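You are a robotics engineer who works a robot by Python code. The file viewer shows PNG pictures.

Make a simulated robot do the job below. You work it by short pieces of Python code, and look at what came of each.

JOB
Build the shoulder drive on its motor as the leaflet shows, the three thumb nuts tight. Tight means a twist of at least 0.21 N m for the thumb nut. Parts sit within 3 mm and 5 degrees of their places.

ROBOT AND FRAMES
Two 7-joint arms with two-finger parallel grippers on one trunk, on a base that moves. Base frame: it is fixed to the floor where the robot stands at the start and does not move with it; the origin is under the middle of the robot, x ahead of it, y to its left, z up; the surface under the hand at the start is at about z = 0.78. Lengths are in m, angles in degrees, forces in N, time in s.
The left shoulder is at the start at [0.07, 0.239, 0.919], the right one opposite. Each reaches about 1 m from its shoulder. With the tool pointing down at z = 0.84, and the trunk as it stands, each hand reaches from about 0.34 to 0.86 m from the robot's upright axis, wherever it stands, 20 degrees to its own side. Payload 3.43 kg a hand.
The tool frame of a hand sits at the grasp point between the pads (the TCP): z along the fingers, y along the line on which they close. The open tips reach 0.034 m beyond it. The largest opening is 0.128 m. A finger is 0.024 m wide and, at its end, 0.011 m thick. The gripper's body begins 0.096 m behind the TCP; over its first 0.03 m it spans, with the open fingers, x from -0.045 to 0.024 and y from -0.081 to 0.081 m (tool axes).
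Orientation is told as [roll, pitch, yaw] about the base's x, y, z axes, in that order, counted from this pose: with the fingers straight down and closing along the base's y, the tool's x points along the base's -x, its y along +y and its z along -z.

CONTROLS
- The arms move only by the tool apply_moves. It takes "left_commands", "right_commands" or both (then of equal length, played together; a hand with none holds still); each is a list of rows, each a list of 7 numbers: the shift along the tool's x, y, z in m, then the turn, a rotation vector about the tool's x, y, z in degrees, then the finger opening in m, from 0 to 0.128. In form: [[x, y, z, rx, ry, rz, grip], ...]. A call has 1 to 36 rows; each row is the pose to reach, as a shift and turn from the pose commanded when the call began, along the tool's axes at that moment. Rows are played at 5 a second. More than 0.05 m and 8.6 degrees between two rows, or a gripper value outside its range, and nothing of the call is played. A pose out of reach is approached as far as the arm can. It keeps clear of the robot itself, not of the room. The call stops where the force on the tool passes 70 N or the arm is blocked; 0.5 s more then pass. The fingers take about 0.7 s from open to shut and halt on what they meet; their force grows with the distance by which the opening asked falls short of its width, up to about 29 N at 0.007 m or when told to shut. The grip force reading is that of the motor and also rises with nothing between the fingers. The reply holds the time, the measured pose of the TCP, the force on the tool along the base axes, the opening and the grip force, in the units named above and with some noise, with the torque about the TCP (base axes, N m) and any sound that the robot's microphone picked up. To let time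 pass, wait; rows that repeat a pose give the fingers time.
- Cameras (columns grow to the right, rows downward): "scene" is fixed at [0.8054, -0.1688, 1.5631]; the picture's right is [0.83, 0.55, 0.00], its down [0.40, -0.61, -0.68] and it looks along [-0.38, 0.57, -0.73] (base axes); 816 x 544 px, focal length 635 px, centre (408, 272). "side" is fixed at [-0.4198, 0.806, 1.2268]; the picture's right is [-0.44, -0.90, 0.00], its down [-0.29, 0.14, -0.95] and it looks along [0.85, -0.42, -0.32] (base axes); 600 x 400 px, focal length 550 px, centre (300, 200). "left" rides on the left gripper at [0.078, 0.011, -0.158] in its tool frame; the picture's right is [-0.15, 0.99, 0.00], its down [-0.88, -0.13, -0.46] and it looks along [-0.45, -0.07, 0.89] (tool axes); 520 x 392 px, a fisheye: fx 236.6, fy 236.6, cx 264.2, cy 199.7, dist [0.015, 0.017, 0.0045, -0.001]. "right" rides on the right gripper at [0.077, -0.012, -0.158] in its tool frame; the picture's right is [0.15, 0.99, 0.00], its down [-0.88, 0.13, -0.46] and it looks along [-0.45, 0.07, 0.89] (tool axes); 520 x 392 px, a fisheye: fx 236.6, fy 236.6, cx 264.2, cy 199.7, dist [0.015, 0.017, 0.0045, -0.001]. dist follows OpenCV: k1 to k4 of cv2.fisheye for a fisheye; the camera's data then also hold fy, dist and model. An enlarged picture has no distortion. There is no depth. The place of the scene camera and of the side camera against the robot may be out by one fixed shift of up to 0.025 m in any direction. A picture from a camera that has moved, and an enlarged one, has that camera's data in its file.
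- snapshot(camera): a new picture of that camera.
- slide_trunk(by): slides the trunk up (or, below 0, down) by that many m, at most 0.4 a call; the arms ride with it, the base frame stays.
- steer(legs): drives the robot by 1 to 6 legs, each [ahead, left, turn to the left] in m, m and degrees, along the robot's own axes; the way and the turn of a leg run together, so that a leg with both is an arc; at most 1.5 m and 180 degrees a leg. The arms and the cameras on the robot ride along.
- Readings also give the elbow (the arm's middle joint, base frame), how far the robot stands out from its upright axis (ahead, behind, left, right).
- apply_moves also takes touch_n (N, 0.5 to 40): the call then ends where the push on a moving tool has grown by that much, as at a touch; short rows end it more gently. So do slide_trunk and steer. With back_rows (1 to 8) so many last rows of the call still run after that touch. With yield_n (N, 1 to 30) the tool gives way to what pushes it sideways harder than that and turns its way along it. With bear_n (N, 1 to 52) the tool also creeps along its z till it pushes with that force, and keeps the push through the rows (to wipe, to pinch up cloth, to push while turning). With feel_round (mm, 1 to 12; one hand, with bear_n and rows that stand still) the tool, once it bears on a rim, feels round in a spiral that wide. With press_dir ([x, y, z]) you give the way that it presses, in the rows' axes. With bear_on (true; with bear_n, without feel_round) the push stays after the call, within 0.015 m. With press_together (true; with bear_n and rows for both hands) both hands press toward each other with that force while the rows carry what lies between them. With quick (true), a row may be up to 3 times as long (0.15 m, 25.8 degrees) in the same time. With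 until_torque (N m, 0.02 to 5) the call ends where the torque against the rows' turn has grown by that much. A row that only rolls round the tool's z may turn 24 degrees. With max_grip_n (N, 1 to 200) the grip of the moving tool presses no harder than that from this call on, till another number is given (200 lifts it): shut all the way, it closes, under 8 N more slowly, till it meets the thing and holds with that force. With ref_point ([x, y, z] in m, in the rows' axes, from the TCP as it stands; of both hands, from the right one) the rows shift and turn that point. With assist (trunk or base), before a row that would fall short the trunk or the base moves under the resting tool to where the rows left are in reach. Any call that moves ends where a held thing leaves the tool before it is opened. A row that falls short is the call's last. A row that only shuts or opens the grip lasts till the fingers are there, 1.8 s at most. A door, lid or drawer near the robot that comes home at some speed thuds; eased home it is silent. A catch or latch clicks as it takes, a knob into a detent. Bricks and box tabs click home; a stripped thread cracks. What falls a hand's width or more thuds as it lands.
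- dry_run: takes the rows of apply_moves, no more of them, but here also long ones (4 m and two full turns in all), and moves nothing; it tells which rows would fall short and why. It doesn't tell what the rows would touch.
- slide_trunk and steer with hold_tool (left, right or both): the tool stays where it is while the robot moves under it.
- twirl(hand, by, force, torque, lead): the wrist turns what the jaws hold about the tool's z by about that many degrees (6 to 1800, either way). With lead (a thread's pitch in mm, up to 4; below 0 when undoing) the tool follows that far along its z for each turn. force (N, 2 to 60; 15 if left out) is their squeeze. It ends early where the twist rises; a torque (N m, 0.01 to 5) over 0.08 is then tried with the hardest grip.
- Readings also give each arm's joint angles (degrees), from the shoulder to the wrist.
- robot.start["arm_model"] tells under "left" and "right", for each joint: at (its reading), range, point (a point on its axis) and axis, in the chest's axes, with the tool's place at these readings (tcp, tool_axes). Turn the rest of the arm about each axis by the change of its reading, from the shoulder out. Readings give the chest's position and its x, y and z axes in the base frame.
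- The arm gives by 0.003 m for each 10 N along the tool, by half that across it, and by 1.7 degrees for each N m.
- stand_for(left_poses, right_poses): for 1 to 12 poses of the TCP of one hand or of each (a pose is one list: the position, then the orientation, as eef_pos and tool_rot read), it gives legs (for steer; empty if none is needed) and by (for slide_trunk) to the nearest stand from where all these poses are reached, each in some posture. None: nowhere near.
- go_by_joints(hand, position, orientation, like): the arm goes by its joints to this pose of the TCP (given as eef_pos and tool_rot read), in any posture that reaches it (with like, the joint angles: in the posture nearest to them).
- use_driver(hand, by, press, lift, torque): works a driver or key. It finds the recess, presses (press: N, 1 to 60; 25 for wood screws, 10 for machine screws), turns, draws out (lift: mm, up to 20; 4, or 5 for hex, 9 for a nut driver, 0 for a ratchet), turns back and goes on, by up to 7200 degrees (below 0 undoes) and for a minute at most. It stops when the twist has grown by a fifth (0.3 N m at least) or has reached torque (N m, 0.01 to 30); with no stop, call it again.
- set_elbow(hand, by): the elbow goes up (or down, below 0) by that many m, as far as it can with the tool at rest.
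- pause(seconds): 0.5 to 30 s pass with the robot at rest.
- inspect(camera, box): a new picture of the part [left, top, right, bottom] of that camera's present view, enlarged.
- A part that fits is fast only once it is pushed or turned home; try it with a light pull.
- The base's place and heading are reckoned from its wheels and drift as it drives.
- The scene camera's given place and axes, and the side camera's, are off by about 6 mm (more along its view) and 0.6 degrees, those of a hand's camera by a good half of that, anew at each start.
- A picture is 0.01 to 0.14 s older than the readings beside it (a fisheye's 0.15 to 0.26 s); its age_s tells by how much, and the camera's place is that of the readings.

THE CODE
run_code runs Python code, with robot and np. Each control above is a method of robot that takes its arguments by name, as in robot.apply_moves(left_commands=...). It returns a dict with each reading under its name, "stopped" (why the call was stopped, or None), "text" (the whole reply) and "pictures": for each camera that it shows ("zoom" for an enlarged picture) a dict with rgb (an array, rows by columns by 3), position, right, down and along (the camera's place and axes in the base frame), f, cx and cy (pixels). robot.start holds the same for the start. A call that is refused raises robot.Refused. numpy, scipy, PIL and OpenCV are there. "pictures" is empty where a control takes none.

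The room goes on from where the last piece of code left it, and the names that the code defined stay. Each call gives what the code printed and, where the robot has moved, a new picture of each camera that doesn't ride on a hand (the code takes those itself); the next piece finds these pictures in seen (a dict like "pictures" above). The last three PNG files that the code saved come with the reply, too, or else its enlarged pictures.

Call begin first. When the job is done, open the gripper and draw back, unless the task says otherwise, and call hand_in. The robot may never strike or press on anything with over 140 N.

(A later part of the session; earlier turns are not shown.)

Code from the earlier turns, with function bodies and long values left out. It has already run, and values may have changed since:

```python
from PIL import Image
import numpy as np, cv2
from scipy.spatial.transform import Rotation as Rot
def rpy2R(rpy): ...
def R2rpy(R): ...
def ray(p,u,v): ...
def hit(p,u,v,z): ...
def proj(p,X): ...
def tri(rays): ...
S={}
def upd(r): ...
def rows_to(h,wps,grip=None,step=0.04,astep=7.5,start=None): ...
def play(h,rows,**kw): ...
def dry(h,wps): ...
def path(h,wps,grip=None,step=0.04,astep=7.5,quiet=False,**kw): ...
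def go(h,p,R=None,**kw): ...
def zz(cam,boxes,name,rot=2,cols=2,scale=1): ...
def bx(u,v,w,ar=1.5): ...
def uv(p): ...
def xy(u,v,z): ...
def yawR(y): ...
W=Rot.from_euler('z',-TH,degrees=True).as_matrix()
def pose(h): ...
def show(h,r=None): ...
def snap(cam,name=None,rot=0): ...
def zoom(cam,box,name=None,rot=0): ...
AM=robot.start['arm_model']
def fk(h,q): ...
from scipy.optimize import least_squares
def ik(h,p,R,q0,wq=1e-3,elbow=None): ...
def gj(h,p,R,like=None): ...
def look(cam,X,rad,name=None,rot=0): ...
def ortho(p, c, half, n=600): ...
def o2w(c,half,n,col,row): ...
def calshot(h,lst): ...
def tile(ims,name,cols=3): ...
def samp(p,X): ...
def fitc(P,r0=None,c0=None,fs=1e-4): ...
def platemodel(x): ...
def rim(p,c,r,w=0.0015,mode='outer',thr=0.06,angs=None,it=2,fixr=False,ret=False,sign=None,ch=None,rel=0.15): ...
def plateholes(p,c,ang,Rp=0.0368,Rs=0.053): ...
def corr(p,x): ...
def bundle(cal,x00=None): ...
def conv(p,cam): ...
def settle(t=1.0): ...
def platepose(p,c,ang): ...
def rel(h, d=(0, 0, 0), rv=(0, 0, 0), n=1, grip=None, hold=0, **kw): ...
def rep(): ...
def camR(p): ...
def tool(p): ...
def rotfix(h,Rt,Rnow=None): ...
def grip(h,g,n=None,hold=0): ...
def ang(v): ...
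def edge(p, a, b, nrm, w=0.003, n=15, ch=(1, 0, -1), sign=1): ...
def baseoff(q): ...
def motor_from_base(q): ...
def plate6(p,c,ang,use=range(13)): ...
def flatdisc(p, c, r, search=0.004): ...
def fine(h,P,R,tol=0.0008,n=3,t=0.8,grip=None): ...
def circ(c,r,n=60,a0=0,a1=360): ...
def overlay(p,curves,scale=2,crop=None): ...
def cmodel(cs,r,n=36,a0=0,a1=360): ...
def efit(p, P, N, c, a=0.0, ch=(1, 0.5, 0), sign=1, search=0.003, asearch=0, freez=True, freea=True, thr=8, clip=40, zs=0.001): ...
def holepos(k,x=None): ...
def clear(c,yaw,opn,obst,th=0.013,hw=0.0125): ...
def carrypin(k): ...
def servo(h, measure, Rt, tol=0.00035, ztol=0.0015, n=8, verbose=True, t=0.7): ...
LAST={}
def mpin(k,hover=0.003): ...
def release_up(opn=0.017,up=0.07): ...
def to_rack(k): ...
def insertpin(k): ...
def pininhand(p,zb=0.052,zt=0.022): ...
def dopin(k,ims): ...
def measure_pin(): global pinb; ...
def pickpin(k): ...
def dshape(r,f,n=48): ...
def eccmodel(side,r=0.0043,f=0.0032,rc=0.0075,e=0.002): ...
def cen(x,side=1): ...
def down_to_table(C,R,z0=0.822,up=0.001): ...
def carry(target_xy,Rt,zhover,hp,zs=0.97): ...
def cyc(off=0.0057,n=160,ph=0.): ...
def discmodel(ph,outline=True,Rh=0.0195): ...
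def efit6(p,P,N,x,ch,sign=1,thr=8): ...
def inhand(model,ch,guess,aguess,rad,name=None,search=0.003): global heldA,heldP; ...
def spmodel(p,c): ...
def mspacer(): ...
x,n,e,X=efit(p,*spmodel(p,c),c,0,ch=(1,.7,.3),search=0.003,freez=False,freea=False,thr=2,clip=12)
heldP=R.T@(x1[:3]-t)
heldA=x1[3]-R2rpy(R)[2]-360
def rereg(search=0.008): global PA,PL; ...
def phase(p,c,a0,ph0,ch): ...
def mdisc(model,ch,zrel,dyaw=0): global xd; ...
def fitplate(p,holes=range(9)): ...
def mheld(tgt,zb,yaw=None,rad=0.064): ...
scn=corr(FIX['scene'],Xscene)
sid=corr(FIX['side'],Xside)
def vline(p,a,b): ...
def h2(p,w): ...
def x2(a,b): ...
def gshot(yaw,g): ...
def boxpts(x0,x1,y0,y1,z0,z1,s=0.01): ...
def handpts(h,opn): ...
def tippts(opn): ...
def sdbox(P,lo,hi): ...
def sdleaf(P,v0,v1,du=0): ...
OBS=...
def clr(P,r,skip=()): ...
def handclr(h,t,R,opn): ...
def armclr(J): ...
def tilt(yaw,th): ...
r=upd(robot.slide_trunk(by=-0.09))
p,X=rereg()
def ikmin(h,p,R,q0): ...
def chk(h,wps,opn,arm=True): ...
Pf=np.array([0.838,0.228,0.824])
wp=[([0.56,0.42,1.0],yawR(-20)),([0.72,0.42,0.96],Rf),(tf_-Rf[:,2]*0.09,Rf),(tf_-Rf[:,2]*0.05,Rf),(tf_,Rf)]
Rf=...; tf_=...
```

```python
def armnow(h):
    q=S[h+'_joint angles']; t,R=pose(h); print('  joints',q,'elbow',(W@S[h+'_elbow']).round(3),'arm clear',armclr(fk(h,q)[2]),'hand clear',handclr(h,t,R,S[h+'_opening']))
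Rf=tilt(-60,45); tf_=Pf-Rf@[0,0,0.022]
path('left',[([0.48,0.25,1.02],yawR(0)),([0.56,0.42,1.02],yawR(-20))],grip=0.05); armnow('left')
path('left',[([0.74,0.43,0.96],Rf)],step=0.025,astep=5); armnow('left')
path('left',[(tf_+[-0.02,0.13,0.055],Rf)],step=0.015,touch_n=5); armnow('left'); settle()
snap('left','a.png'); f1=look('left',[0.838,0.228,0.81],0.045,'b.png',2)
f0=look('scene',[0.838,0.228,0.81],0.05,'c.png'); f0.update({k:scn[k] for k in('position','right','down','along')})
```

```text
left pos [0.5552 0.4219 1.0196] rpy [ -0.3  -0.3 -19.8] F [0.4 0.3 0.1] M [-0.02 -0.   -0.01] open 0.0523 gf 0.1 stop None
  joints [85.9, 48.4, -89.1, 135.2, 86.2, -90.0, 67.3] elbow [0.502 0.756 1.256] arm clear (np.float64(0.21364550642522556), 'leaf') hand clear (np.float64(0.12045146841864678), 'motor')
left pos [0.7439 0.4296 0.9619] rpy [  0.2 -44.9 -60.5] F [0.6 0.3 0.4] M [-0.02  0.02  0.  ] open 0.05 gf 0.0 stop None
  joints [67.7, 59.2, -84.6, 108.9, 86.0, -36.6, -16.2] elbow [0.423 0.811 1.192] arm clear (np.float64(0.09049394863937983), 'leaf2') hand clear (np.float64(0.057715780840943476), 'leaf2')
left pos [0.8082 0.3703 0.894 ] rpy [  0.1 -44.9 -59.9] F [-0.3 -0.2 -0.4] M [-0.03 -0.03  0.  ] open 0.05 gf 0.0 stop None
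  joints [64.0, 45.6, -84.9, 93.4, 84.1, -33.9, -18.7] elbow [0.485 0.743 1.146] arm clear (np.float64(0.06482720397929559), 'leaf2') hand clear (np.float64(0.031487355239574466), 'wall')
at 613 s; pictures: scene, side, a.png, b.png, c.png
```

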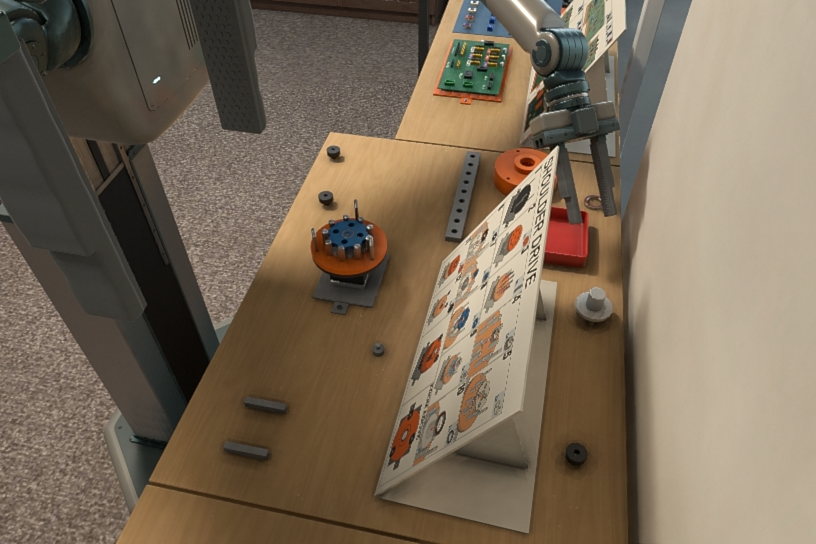

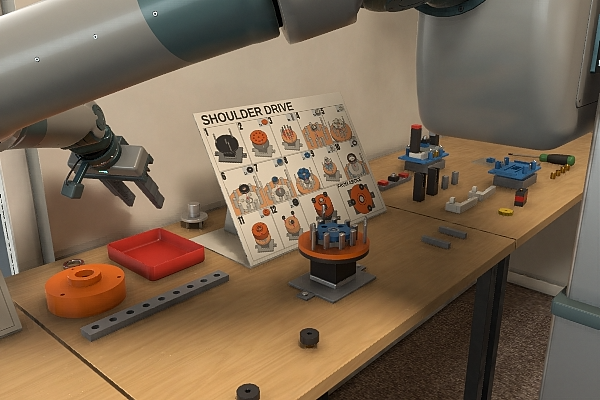

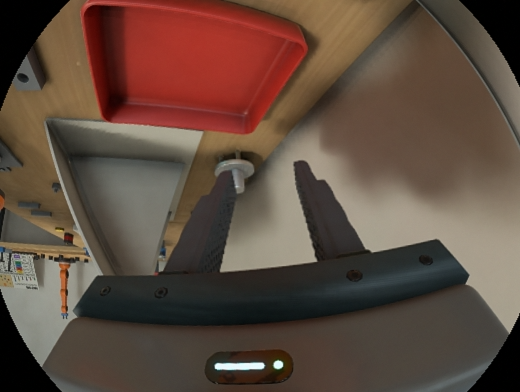

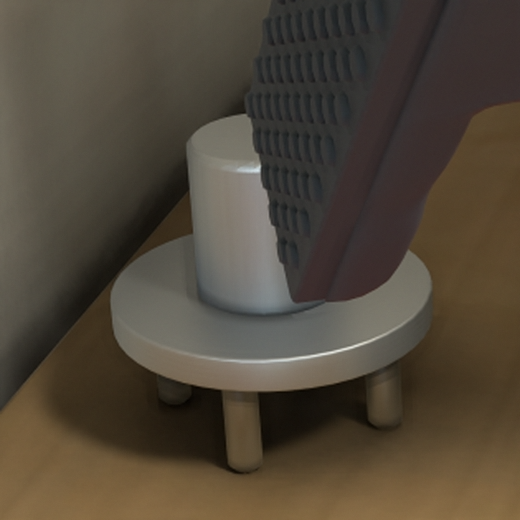

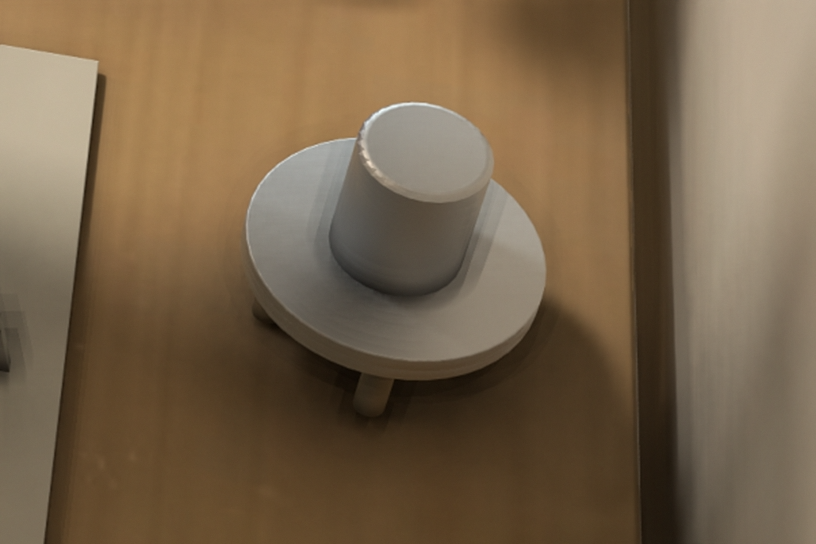

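```python
F=np.array([hit(f1,520-a,520-b,0.782) for a,b in [(243,466),(384,423),(174,397)]]); print(F); cF=(F[1]+F[2])/2; print('centre',cF,[ (np.linalg.norm(f-cF).round(4),round(ang(f-cF),1)) for f in F])
print('disc',tri([ray(f1,520-272,520-289),ray(f0,396,250)]),'top',tri([ray(f1,520-260,520-141),ray(f0,425,150)]))
print('foot scene',hit(f0,369,408,0.782))
print('table back edge',hit(f1,520-0,520-412,0.781),hit(f1,520-186,520-195,0.781))
cs=[]
for z,r in [(0.7995,0.027),(0.8055,0.027),(0.8055,0.0125),(0.8335,0.0115)]: cs.append(circ([cF[0],cF[1],z],r,50))
Image.fromarray(np.rot90(overlay(f1,cs),2)).save('a.png')
```

```text
[[0.8339 0.2515 0.782 ]
 [0.8146 0.2321 0.782 ]
 [0.8535 0.2317 0.782 ]]
centre [0.834  0.2319 0.782 ] [(np.float64(0.0196), np.float64(90.4)), (np.float64(0.0194), np.float64(179.5)), (np.float64(0.0194), np.float64(-0.5))]
disc (array([0.8355, 0.2302, 0.8052]), [np.float64(0.0016460928205482416), np.float64(0.0016460928205479575)]) top (array([0.8352, 0.231 , 0.8333]), [np.float64(0.0013691782285980203), np.float64(0.001369178228597938)])
foot scene [0.8374 0.2103 0.782 ]
table back edge [0.8836 0.2427 0.781 ] [0.8841 0.1396 0.781 ]
at 613 s; pictures: a.png
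```

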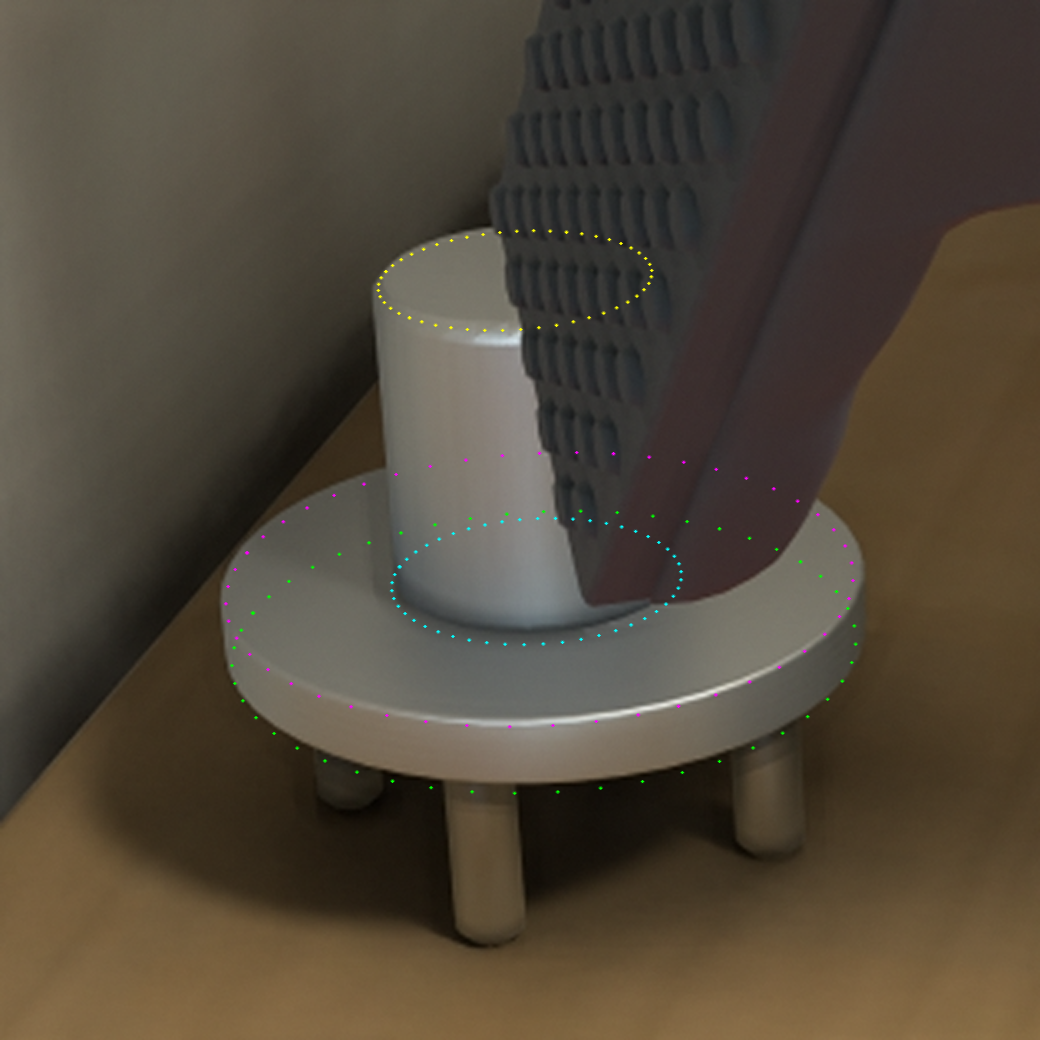

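```python
OBS['wall']=lambda P:sdbox(P,[0.887,-3,0],[1.2,0.56,3])
Pf=np.array([0.8342,0.2315,0.826]); tf_=Pf-Rf@[0,0,0.024]
chk('left',[(tf_+[-0.006,0.025,0.03],Rf),(tf_,Rf)],0.038,arm=False)
r=path('left',[(tf_+[-0.006,0.025,0.03],Rf)],grip=0.038,step=0.01,touch_n=4); armnow('left'); settle(); assert not r['stopped']
fine('left',tf_+[-0.006,0.02,0.022],Rf,n=2,tol=0.0015)
f2=look('left',[0.834,0.2315,0.81],0.045); Image.fromarray(np.rot90(overlay(f2,cs),2)).save('a.png')
r=path('left',[(tf_,Rf)],step=0.005,touch_n=3); armnow('left'); settle(); fine('left',tf_,Rf,n=2,tol=0.001); show('left')
f3=look('left',[0.834,0.2315,0.81],0.045); Image.fromarray(np.rot90(overlay(f3,cs,1),2)).save('b.png')
look('scene',[0.838,0.228,0.83],0.07,'c.png');
```

```text
[0.8197 0.2712 0.873 ] hand 0.023 wall
[0.8257 0.2462 0.843 ] hand 0.017 wall
left pos [0.8222 0.2729 0.8734] rpy [ -0.2 -45.1 -59.7] F [ 0.1 -0.7 -0.5] M [0.01 0.01 0.01] open 0.0383 gf 0.0 stop None
  joints [64.4, 34.3, -87.3, 88.8, 73.3, -32.8, -6.1] elbow [0.528 0.675 1.123] arm clear (np.float64(0.08336750580115725), 'leaf') hand clear (np.float64(0.02053022748727651), 'wall')
left pos [0.8246 0.2468 0.8439] rpy [  0.7 -44.8 -60.4] F [ 0.2  0.2 -0.1] M [-0.03 -0.01  0.01] open 0.0383 gf 0.0 stop None
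  joints [62.1, 30.2, -87.6, 84.8, 69.8, -31.5, -5.1] elbow [0.535 0.646 1.105] arm clear (np.float64(0.0568763163745169), 'leaf') hand clear (np.float64(0.0181168829666446), 'wall')
left pos [0.8258 0.246  0.8437] rpy [ -0.4 -45.  -59.6] F [-0.1  0.1 -0.2] M [ 0.01 -0.   -0.03] open 0.0383 gf 0.1 stop None
at 627 s; pictures: scene, side, a.png, b.png, c.png
```

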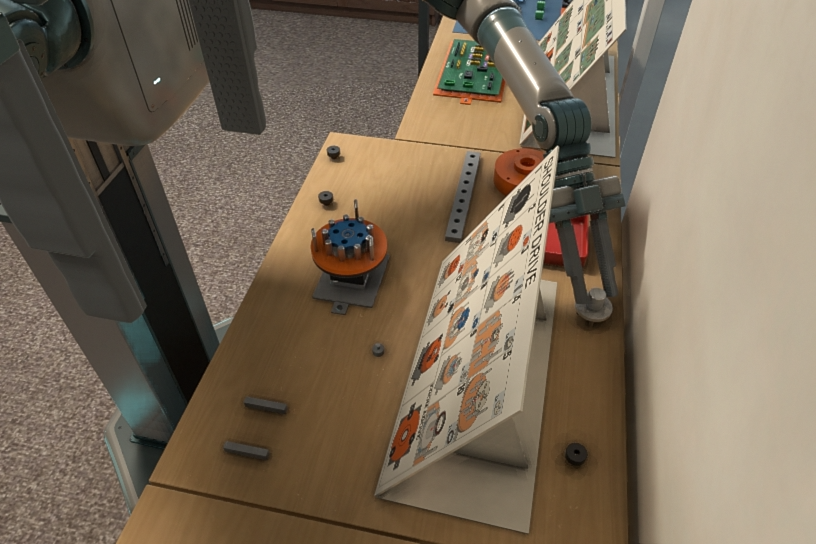

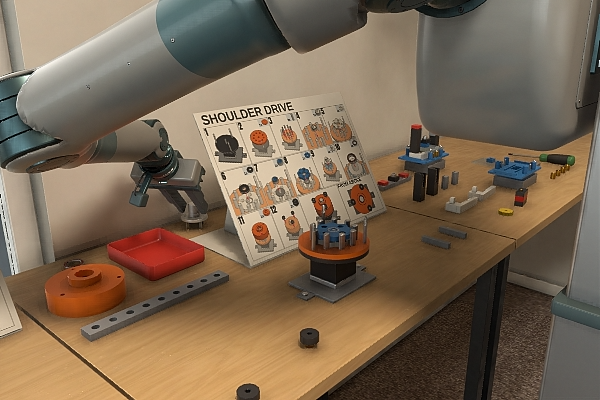

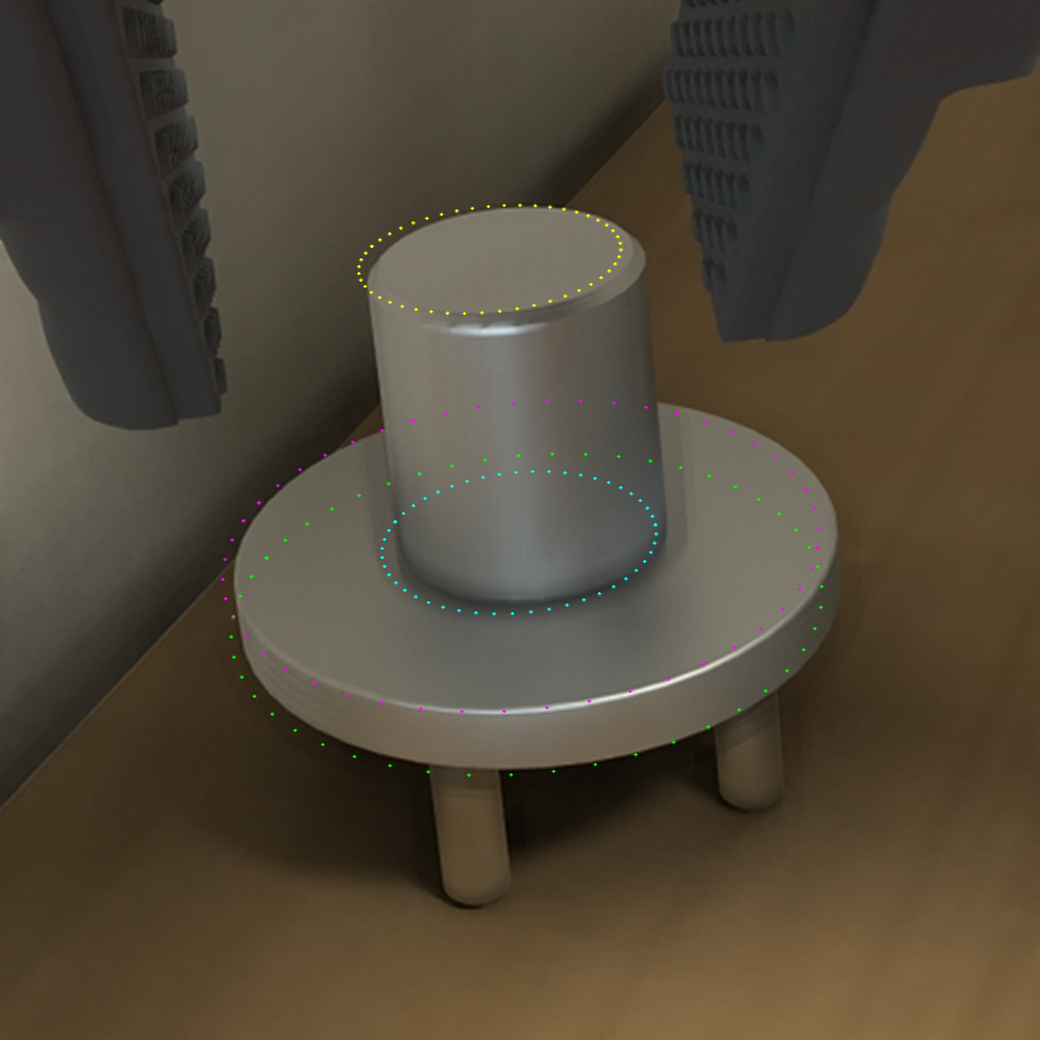

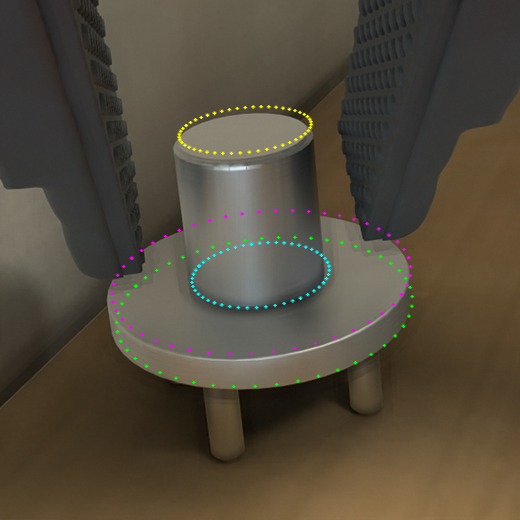

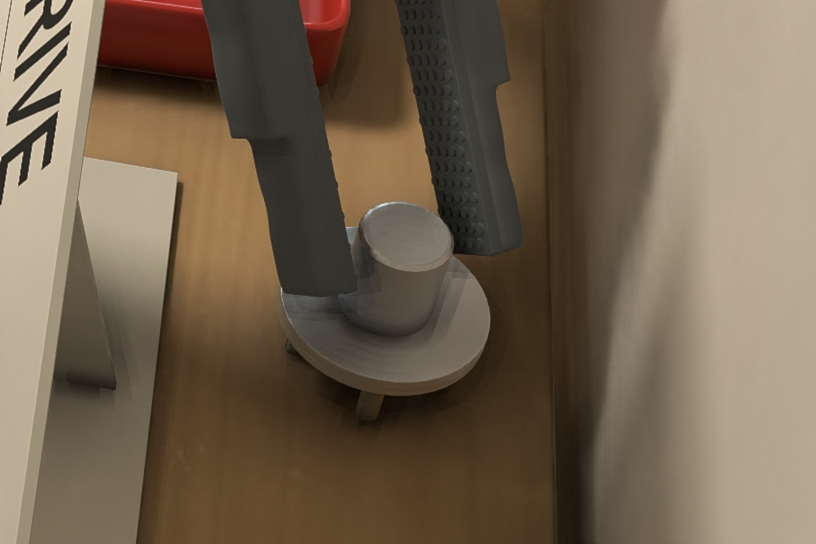

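```python
grip('left',0.0,29,hold=1); t0,_=pose('left')
wp=[(t0+[-0.003,0.01,0.025],Rf),(t0+[-0.008,0.055,0.05],Rf),(t0+[-0.02,0.14,0.07],Rf),([0.74,0.43,0.97],Rf)]
chk('left',wp,0.025,arm=False)
r=path('left',wp[:1],step=0.005); settle(0.6); show('left'); look('left',Pf+[0,0.01,0.01],0.045,'a.png',2)
r=path('left',wp[1:3],step=0.012,touch_n=5); armnow('left'); assert not r['stopped']
r=path('left',wp[3:],step=0.02); armnow('left')
ST=np.array([0.53,0.43]); off=t0-np.r_[Pf[:2],0.781]
R2_=tilt(-90,45); off2=yawR(-90)@yawR(-60).T@off
for R_,o_ in((Rf,off),(R2_,off2)):
    w2=[(np.r_[ST,0.781]+o_+[0,0,0.11],R_),(np.r_[ST,0.781]+o_,R_)]; chk('left',w2,0.025); dry('left',w2)
```

```text
left pos [0.8259 0.246  0.8437] rpy [ -0.3 -44.9 -59.8] F [ 0.1 -0.5  0.6] M [-0.03 -0.03 -0.01] open 0.0236 gf 29.9 stop None
[0.8229 0.256  0.8687] hand 0.017 leaf
[0.8179 0.301  0.8937] hand 0.024 leaf
[0.8059 0.386  0.9137] hand 0.033 wall
[0.74 0.43 0.97] hand 0.054 wall
left pos [0.8224 0.2574 0.8688] rpy [  0.2 -44.9 -60.1] F [ 0.3  0.7 -1.5] M [0.01 0.01 0.  ] open 0.0236 gf 29.3 stop None
left pos [0.8224 0.2574 0.8686] rpy [  0.3 -44.9 -60.1] F [ 0.3  0.4 -1.8] M [ 0.02  0.02 -0.04] open 0.0236 gf 29.2 stop None
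left pos [0.8068 0.3857 0.9144] rpy [ -0.1 -45.3 -60. ] F [ 0.5 -0.3 -1.1] M [0.   0.01 0.02] open 0.0236 gf 29.0 stop None
  joints [65.0, 47.8, -84.0, 94.9, 86.7, -34.9, -20.5] elbow [0.476 0.757 1.157] arm clear (np.float64(0.06301223109518571), 'leaf2') hand clear (np.float64(0.04238762780418881), 'wall')
left pos [0.7382 0.4279 0.9691] rpy [  0.2 -44.9 -59.9] F [ 0.  -0.4 -1.5] M [ 0.06 -0.01 -0.01] open 0.0236 gf 29.0 stop None
  joints [67.6, 59.7, -83.8, 110.3, 84.5, -37.3, -13.9] elbow [0.418 0.813 1.193] arm clear (np.float64(0.0982680582484862), 'leaf2') hand clear (np.float64(0.06644242160110232), 'leaf2')
[0.5217 0.4445 0.9537] hand 0.074 leaf2 arm 0.116 leaf2 [ 51.  79. -85. 142.  50. -31.  12.] elbow [0.28 0.87 1.22] miss 0.0
[0.5217 0.4445 0.8437] hand 0.056 table arm 0.185 table [ 38.  72. -87. 130.  34. -23.  16.] elbow [0.3  0.86 1.16] miss 0.0
every row is in reach
[0.53   0.4467 0.9537] hand 0.068 leaf2 arm 0.106 leaf2 [ 59.  75. -85. 127. 105. -42. -55.] elbow [0.32 0.86 1.22] miss 0.0
[0.53   0.4467 0.8437] hand 0.056 table arm 0.114 leaf2 [ 50.  68. -89. 117. 103. -34. -65.] elbow [0.34 0.85 1.17] miss 0.0
every row is in reach
at 637 s; pictures: scene, side, a.png
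```

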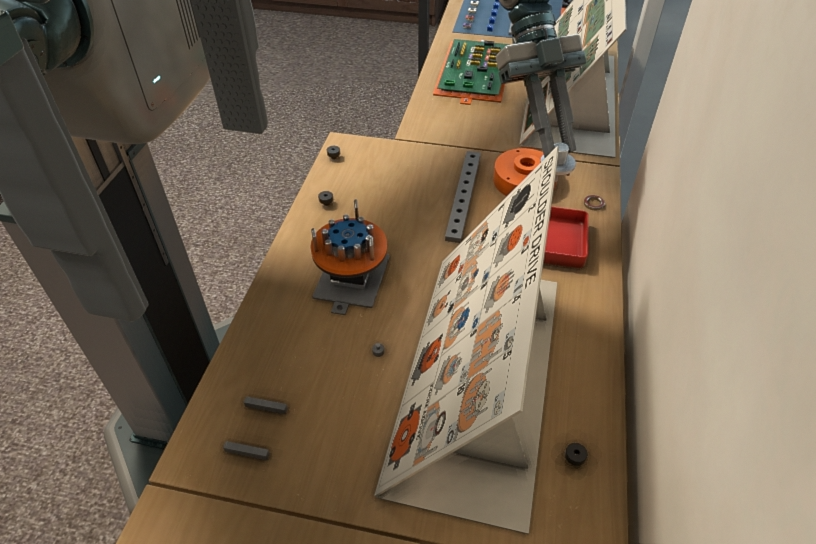

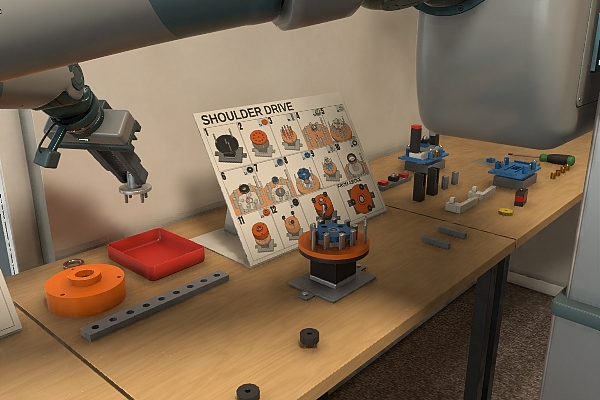

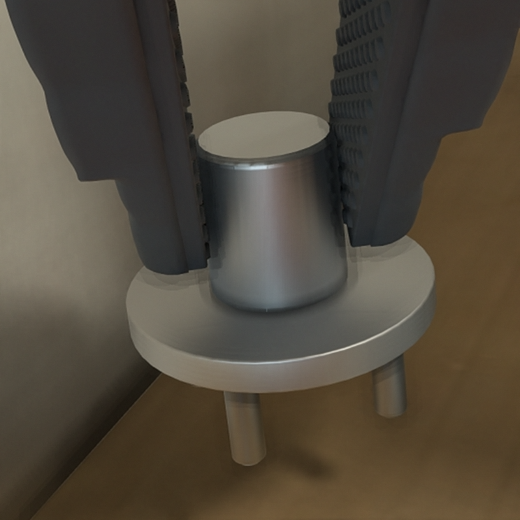

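```python
ST=np.array([0.525,0.42])
path('left',[(np.r_[ST,0.781]+off2+[0,0,0.10],R2_),(np.r_[ST,0.781]+off2+[0,0,0.008],R2_)],step=0.025,astep=5); armnow('left'); settle()
fine('left',np.r_[ST,0.781]+off2+[0,0,0.006],R2_,n=2,tol=0.0015)
r=rel('left',(0,0,-0.012),n=10,touch_n=3); show('left'); settle(0.5)
grip('left',0.05,hold=1); settle(0.5)
f4=look('left',np.r_[ST,0.805],0.045); Image.fromarray(cv2.resize(np.rot90(f4['rgb'],2),None,fx=2,fy=2,interpolation=cv2.INTER_CUBIC)).save('a.png')
look('side',np.r_[ST,0.805],0.04,'b.png');
```

```text
left pos [0.5242 0.4385 0.8518] rpy [ -0.3 -45.  -90.3] F [ 0.1 -0.6 -1.9] M [0.01 0.01 0.  ] open 0.0236 gf 28.7 stop None
  joints [51.4, 68.7, -89.8, 119.8, 100.4, -34.5, -61.1] elbow [0.334 0.846 1.166] arm clear (np.float64(0.12424243310804405), 'leaf2') hand clear (np.float64(0.06432195703073473), 'table')
left pos [0.5257 0.4375 0.844 ] rpy [  0.2 -45.  -90.1] F [-0.1  0.6  0. ] M [ 0.02  0.02 -0.03] open 0.0236 gf 28.9 stop stopped in row 8 (left hand): the force on the tool changed by as much as was asked; the commanded pose now lies on the row's line, as far along as the tool got
left pos [0.5252 0.4375 0.8443] rpy [  0.1 -45.1 -90. ] F [ 0.7 -0.5  0.3] M [ 0.02 -0.01  0.01] open 0.0498 gf 0.0 stop None
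at 649 s; pictures: scene, side, a.png, b.png
```

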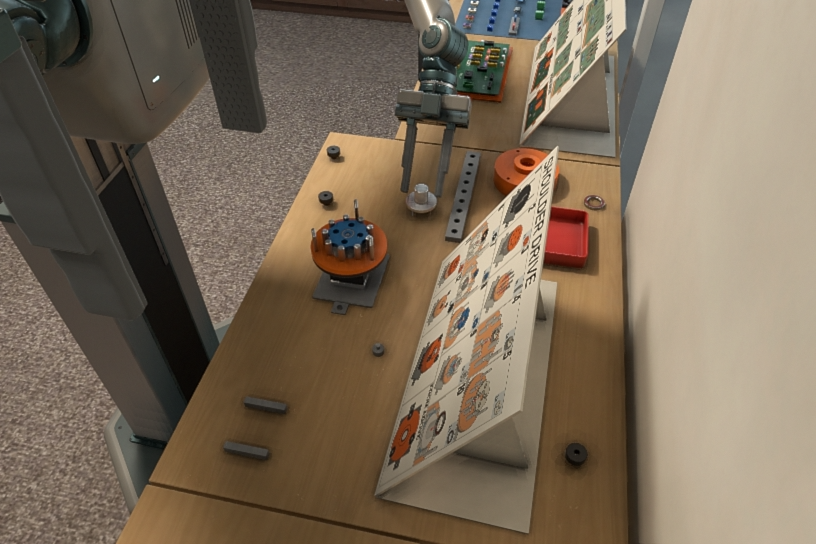

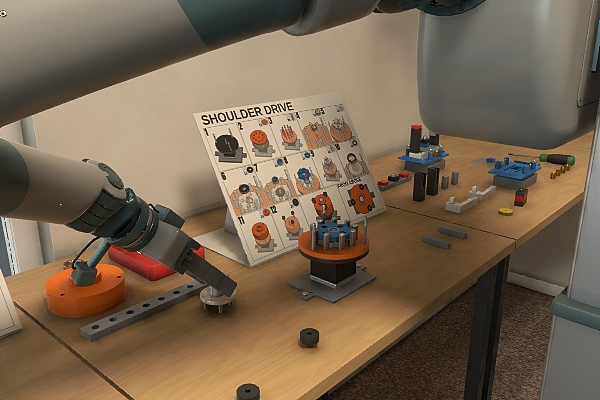

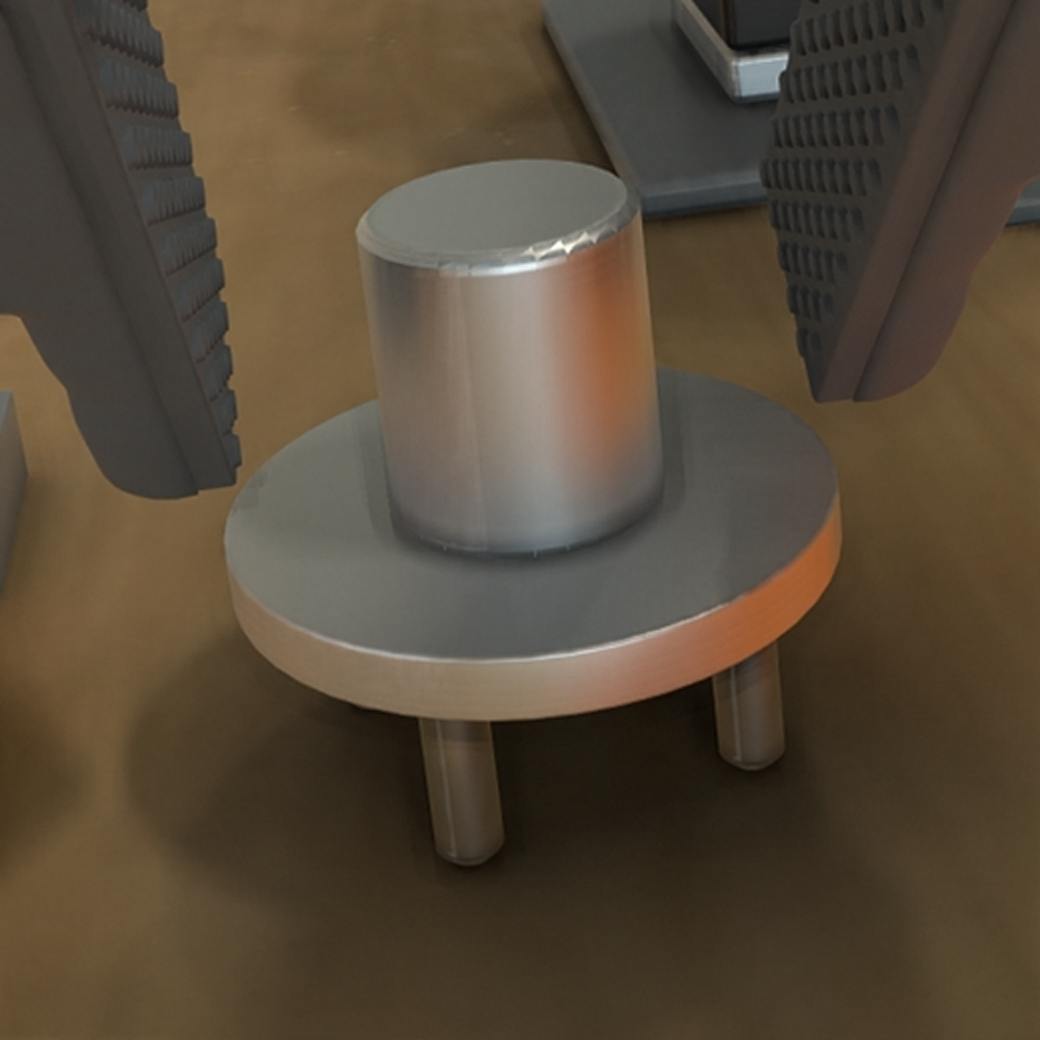

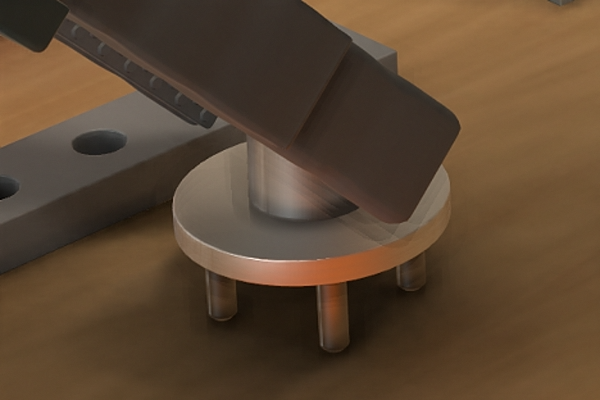

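```python
F=np.array([hit(f4,520-a/2,520-b/2,0.782) for a,b in [(470,845),(752,750)]]); print(F,np.linalg.norm(F[1]-F[0]),ang(F[1]-F[0]))
cT=rim(f4,np.r_[0.5252,0.4205,0.806],0.0273,0.002,mode='max',angs=np.linspace(0,180,60),it=3); print(cT)
print([(np.linalg.norm((f-cT[0])[:2]),ang(f-cT[0])) for f in F])
s0=look('side',np.r_[ST,0.80],0.04); s0.update({k:sid[k] for k in('position','right','down','along')})
FA=ang(F[1]-F[0])-135-90; print('pin angle',FA)
t,R=pose('left')
path('left',[(t+[0,0.02,0.05],R),(np.r_[ST,0.93],yawR(-30))],step=0.025,astep=6,grip=0.05); settle(); armnow('left')
p=look('left',np.r_[ST,0.81],0.04,'a.png'); s1=look('side',np.r_[ST,0.80],0.04,'b.png')
```

```text
[[0.5337 0.438  0.782 ]
 [0.5077 0.4307 0.782 ]] 0.027027567319194642 -164.27157527572902
(array([0.5244, 0.4218, 0.806 ]), np.float64(0.02726241973730866), np.float64(0.00012213605276683616))
[(np.float64(0.018678014362572652), np.float64(60.18528342976812)), (np.float64(0.018939296489584156), np.float64(152.04209886783775))]
pin angle -389.271575275729
left pos [0.5243 0.4201 0.9299] rpy [  0.2  -0.2 -30.2] F [ 0.5 -0.2  0.1] M [-0.01 -0.02  0.02] open 0.0498 gf 0.0 stop None
  joints [68.8, 48.1, -87.8, 137.3, 69.9, -91.0, 58.7] elbow [0.482 0.756 1.173] arm clear (np.float64(0.1926907461043103), 'leaf2') hand clear (np.float64(0.08672000054098533), 'motor')
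at 654 s; pictures: scene, side, a.png, b.png
```

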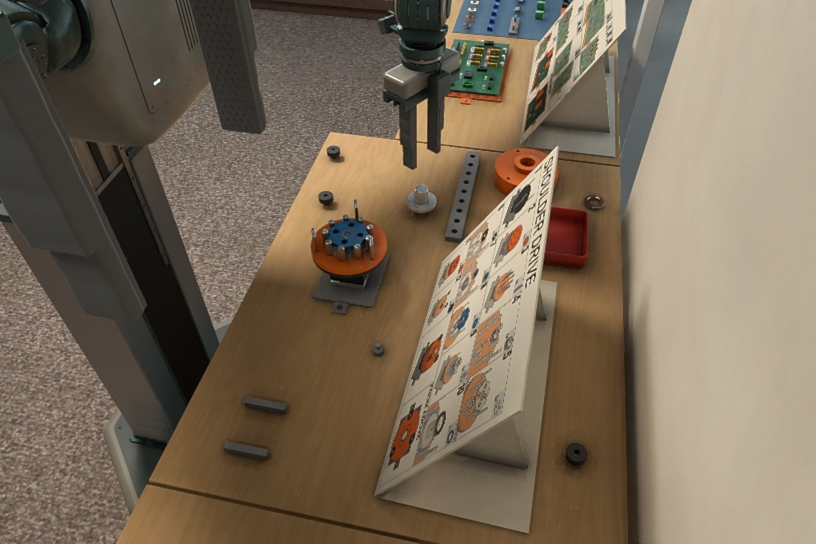

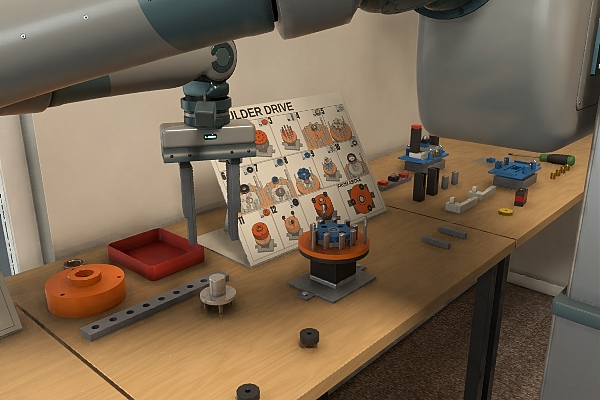

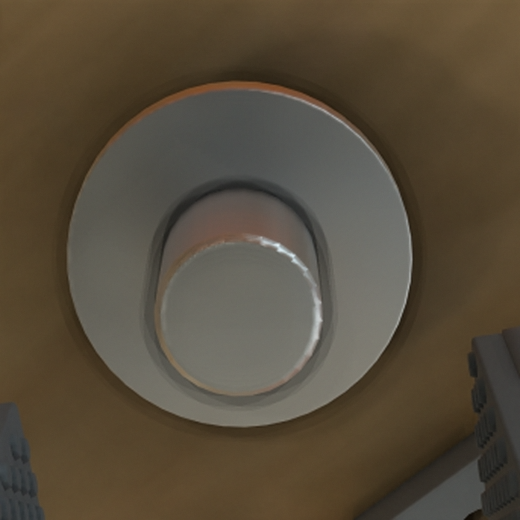

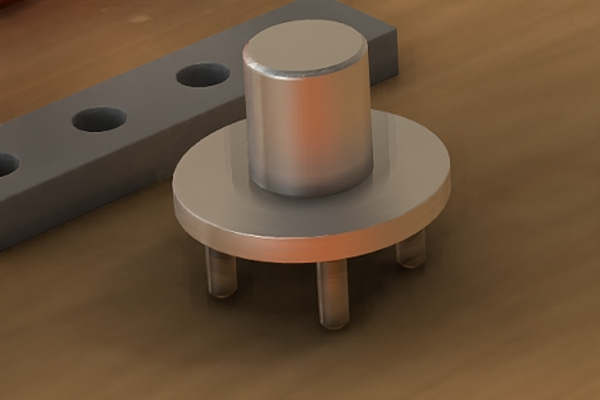

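```python
FA=-29.3; chf=(-.6,0,1); Pm,Nm=cmodel([[0,0,0]],0.0274,120); FLm=(Pm,-Nm)
xf=np.r_[ST,0.806,0]
xf,n,e,X=efit(p,*FLm,xf[:3],0,ch=chf,search=0.004,freez=False,freea=False,thr=4); print(xf,n,e, rim(p,xf[:3],0.0274,0.001,mode='max',sign=-1,ch=chf)[:2])
Rg=yawR(FA); go('left',[xf[0],xf[1],0.875],Rg,grip=0.04); settle()
def mfl():
    global xf
    p=look('left',xf[:3],0.036); xf,n,e,X=efit(p,*FLm,xf[:3],0,ch=chf,search=0.003,freez=False,freea=False,thr=4); t,R=tool(p); LAST.update(p=p,X=X,n=n); assert n>40,n
    return xf[:3]-(t+R@[0,0,0.0383]),R,FA-R2rpy(R)[2]
ok,d=servo('left',mfl,Rg,tol=0.0005,ztol=0.0012,n=9); show('left'); im0=overlay(LAST['p'],[LAST['X']],1); zf=0.0383-d[2]
grip('left',0.0,29,hold=1); s2=look('side',np.r_[ST,0.80],0.04)
t,R=tool(snap('left')); heldA=FA-R2rpy(R)[2]
rel('left',(0,0,0.02),n=4); settle(); show('left')
t,R=pose('left'); p=look('left',t+R@[0,0,zf],0.036); t,R=tool(p); x,n,e,X=efit(p,*FLm,t+R@[0,0,zf],0,ch=chf,search=0.002,freez=False,freea=False,thr=4); heldP=R.T@(x[:3]-t); print(heldP*1e3,heldA,n)
tile([im0,overlay(p,[X],1),s1['rgb'],s2['rgb']],'a.png',2)
```

```text
[0.5234 0.4175 0.806  0.    ] 47 0.08327126711602736 (array([0.5234, 0.4171, 0.806 ]), np.float64(0.027710375291784366))
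left pos [0.5219 0.4183 0.8737] rpy [ -0.2   0.2 -29. ] F [-0.9 -0.1 -0.7] M [-0.05  0.02  0.02] open 0.0397 gf 0.0 stop None
Traceback (most recent call last):
  File "code85", line 10, in <module>
    ok,d=servo('left',mfl,Rg,tol=0.0005,ztol=0.0012,n=9); show('left'); im0=overlay(LAST['p'],[LAST['X']],1); zf=0.0383-d[2]
         ~~~~~^^^^^^^^^^^^^^^^^^^^^^^^^^^^^^^^^^^^^^^^^^
  File "code35", line 5, in servo
    d,R,dy=measure(); d=np.array(d,float)
           ~~~~~~~^^
  File "code85", line 8, in mfl
    p=look('left',xf[:3],0.036); xf,n,e,X=efit(p,*FLm,xf[:3],0,ch=chf,search=0.003,freez=False,freea=False,thr=4); t,R=tool(p); LAST.update(p=p,X=X,n=n); assert n>40,n
                                                                                                                                                                 ^^^^
AssertionError: 39
at 656 s; pictures: scene, side, 1188_zoom.png
```

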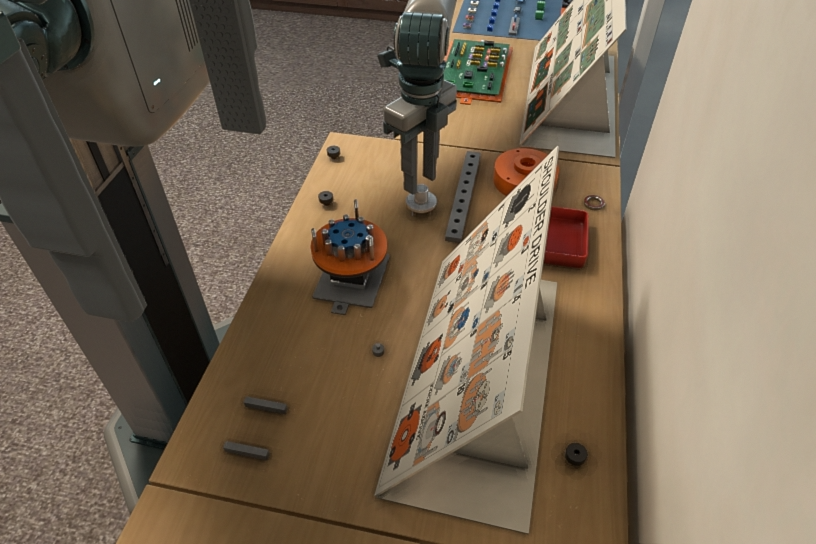

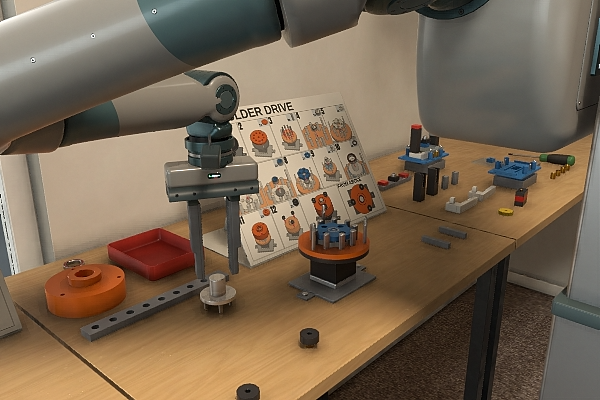

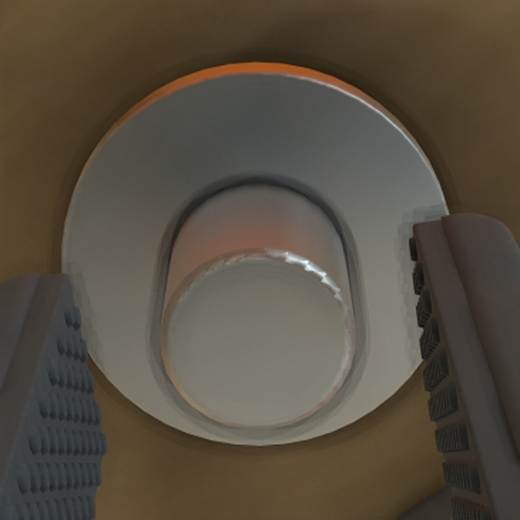

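```python
def flmodel(p,c,r=0.0275,h=0.0057):
    P,N=cmodel([[0,0,0]],r,140); near=((p['position']-c-P)*N).sum(1)>0; P=P.copy(); P[near,2]=-h; P[~near,2]=-0.0002; return P,N
def fitfl(p,c,search=0.003,freez=False):
    best=None
    for ch in [(1,.3,0),(0,0,1)]:
        o=efit(p,*flmodel(p,c),c,0,ch=ch,sign=0,search=search,freez=freez,freea=False,thr=3,clip=15,zs=0.003)
        if best is None or o[1]>best[1]: best=o
    return best
q=look('left',xf[:3],0.036); ims=[]
for pp in (p,q):
    for fz in (False,True):
        x,n,e,X=fitfl(pp,np.r_[0.5234,0.4172,0.806],freez=fz); print(x,n,e)
    ims.append(overlay(pp,[X],1))
tile(ims,'a.png')
```

```text
[0.5232 0.4169 0.806  0.    ] 57 0.10931899939192247
[ 0.5229  0.4175  0.8083 -0.    ] 140 0.007917819466908019
[0.5233 0.4167 0.806  0.    ] 58 0.13938853387740632
[ 0.523   0.4171  0.8073 -0.    ] 120 0.03737826867137007
at 656 s; pictures: a.png
```

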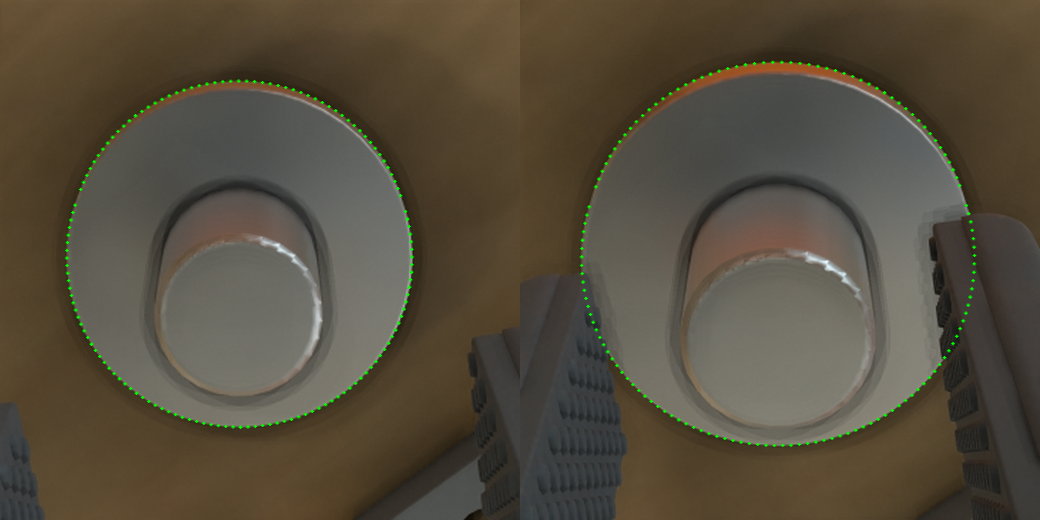

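```python
xf=np.r_[0.523,0.4171,0.8073,0]
def mfl():
    global xf
    p=look('left',xf[:3],0.036); x,n,e,X=fitfl(p,np.r_[xf[:2],0.8073],freez=True); xf=x; t,R=tool(p); LAST.update(p=p,X=X,n=n); assert n>40,n
    return xf[:3]-(t+R@[0,0,0.0383]),R,FA-R2rpy(R)[2]
ok,d=servo('left',mfl,Rg,tol=0.0005,ztol=0.0012,n=9); show('left'); im0=overlay(LAST['p'],[LAST['X']],1); zf=0.0383-d[2]
grip('left',0.0,29,hold=1); s2=look('side',np.r_[ST,0.80],0.04)
t,R=tool(snap('left')); heldA=FA-R2rpy(R)[2]
rel('left',(0,0,0.02),n=4); settle(); show('left')
t,R=pose('left'); p=look('left',t+R@[0,0,zf],0.036); t,R=tool(p); x,n,e,X=fitfl(p,t+R@[0,0,zf],0.002,True); heldP=R.T@(x[:3]-t); print(zf,heldP*1e3,heldA,n)
tile([im0,overlay(p,[X],1),s1['rgb'],s2['rgb']],'a.png',2)
```

```text
err [  1.62  -0.78 -27.68] -0.21 [ -0.2   0.  -29.1]
  err [-0.52  0.29 -2.23] -0.22 [ -0.2   0.1 -29.1]
  err [-1.22  0.44 -1.25] -0.16 [ -0.2   0.1 -29.1]
  err [-0.44  0.03 -0.24] -0.28 [ -0.2   0.1 -29. ]
left pos [0.5228 0.4179 0.8466] rpy [ -0.2   0.2 -29. ] F [-0.9 -1.   0.3] M [-0.06 -0.03 -0.01] open 0.0397 gf 0.0 stop None
left pos [0.5234 0.4178 0.8471] rpy [ -0.1   0.2 -29. ] F [0.6 0.1 1.6] M [-0.04 -0.02  0.  ] open 0.0238 gf 28.9 stop None
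left pos [0.5233 0.4171 0.8662] rpy [ -0.2   0.2 -29. ] F [ 0.   0.1 -1.2] M [0.02 0.02 0.01] open 0.0238 gf 29.4 stop None
0.03854455913038246 [ 0.0858  0.1681 38.7367] -0.28384055387119744 96
at 663 s; pictures: scene, side, a.png
```

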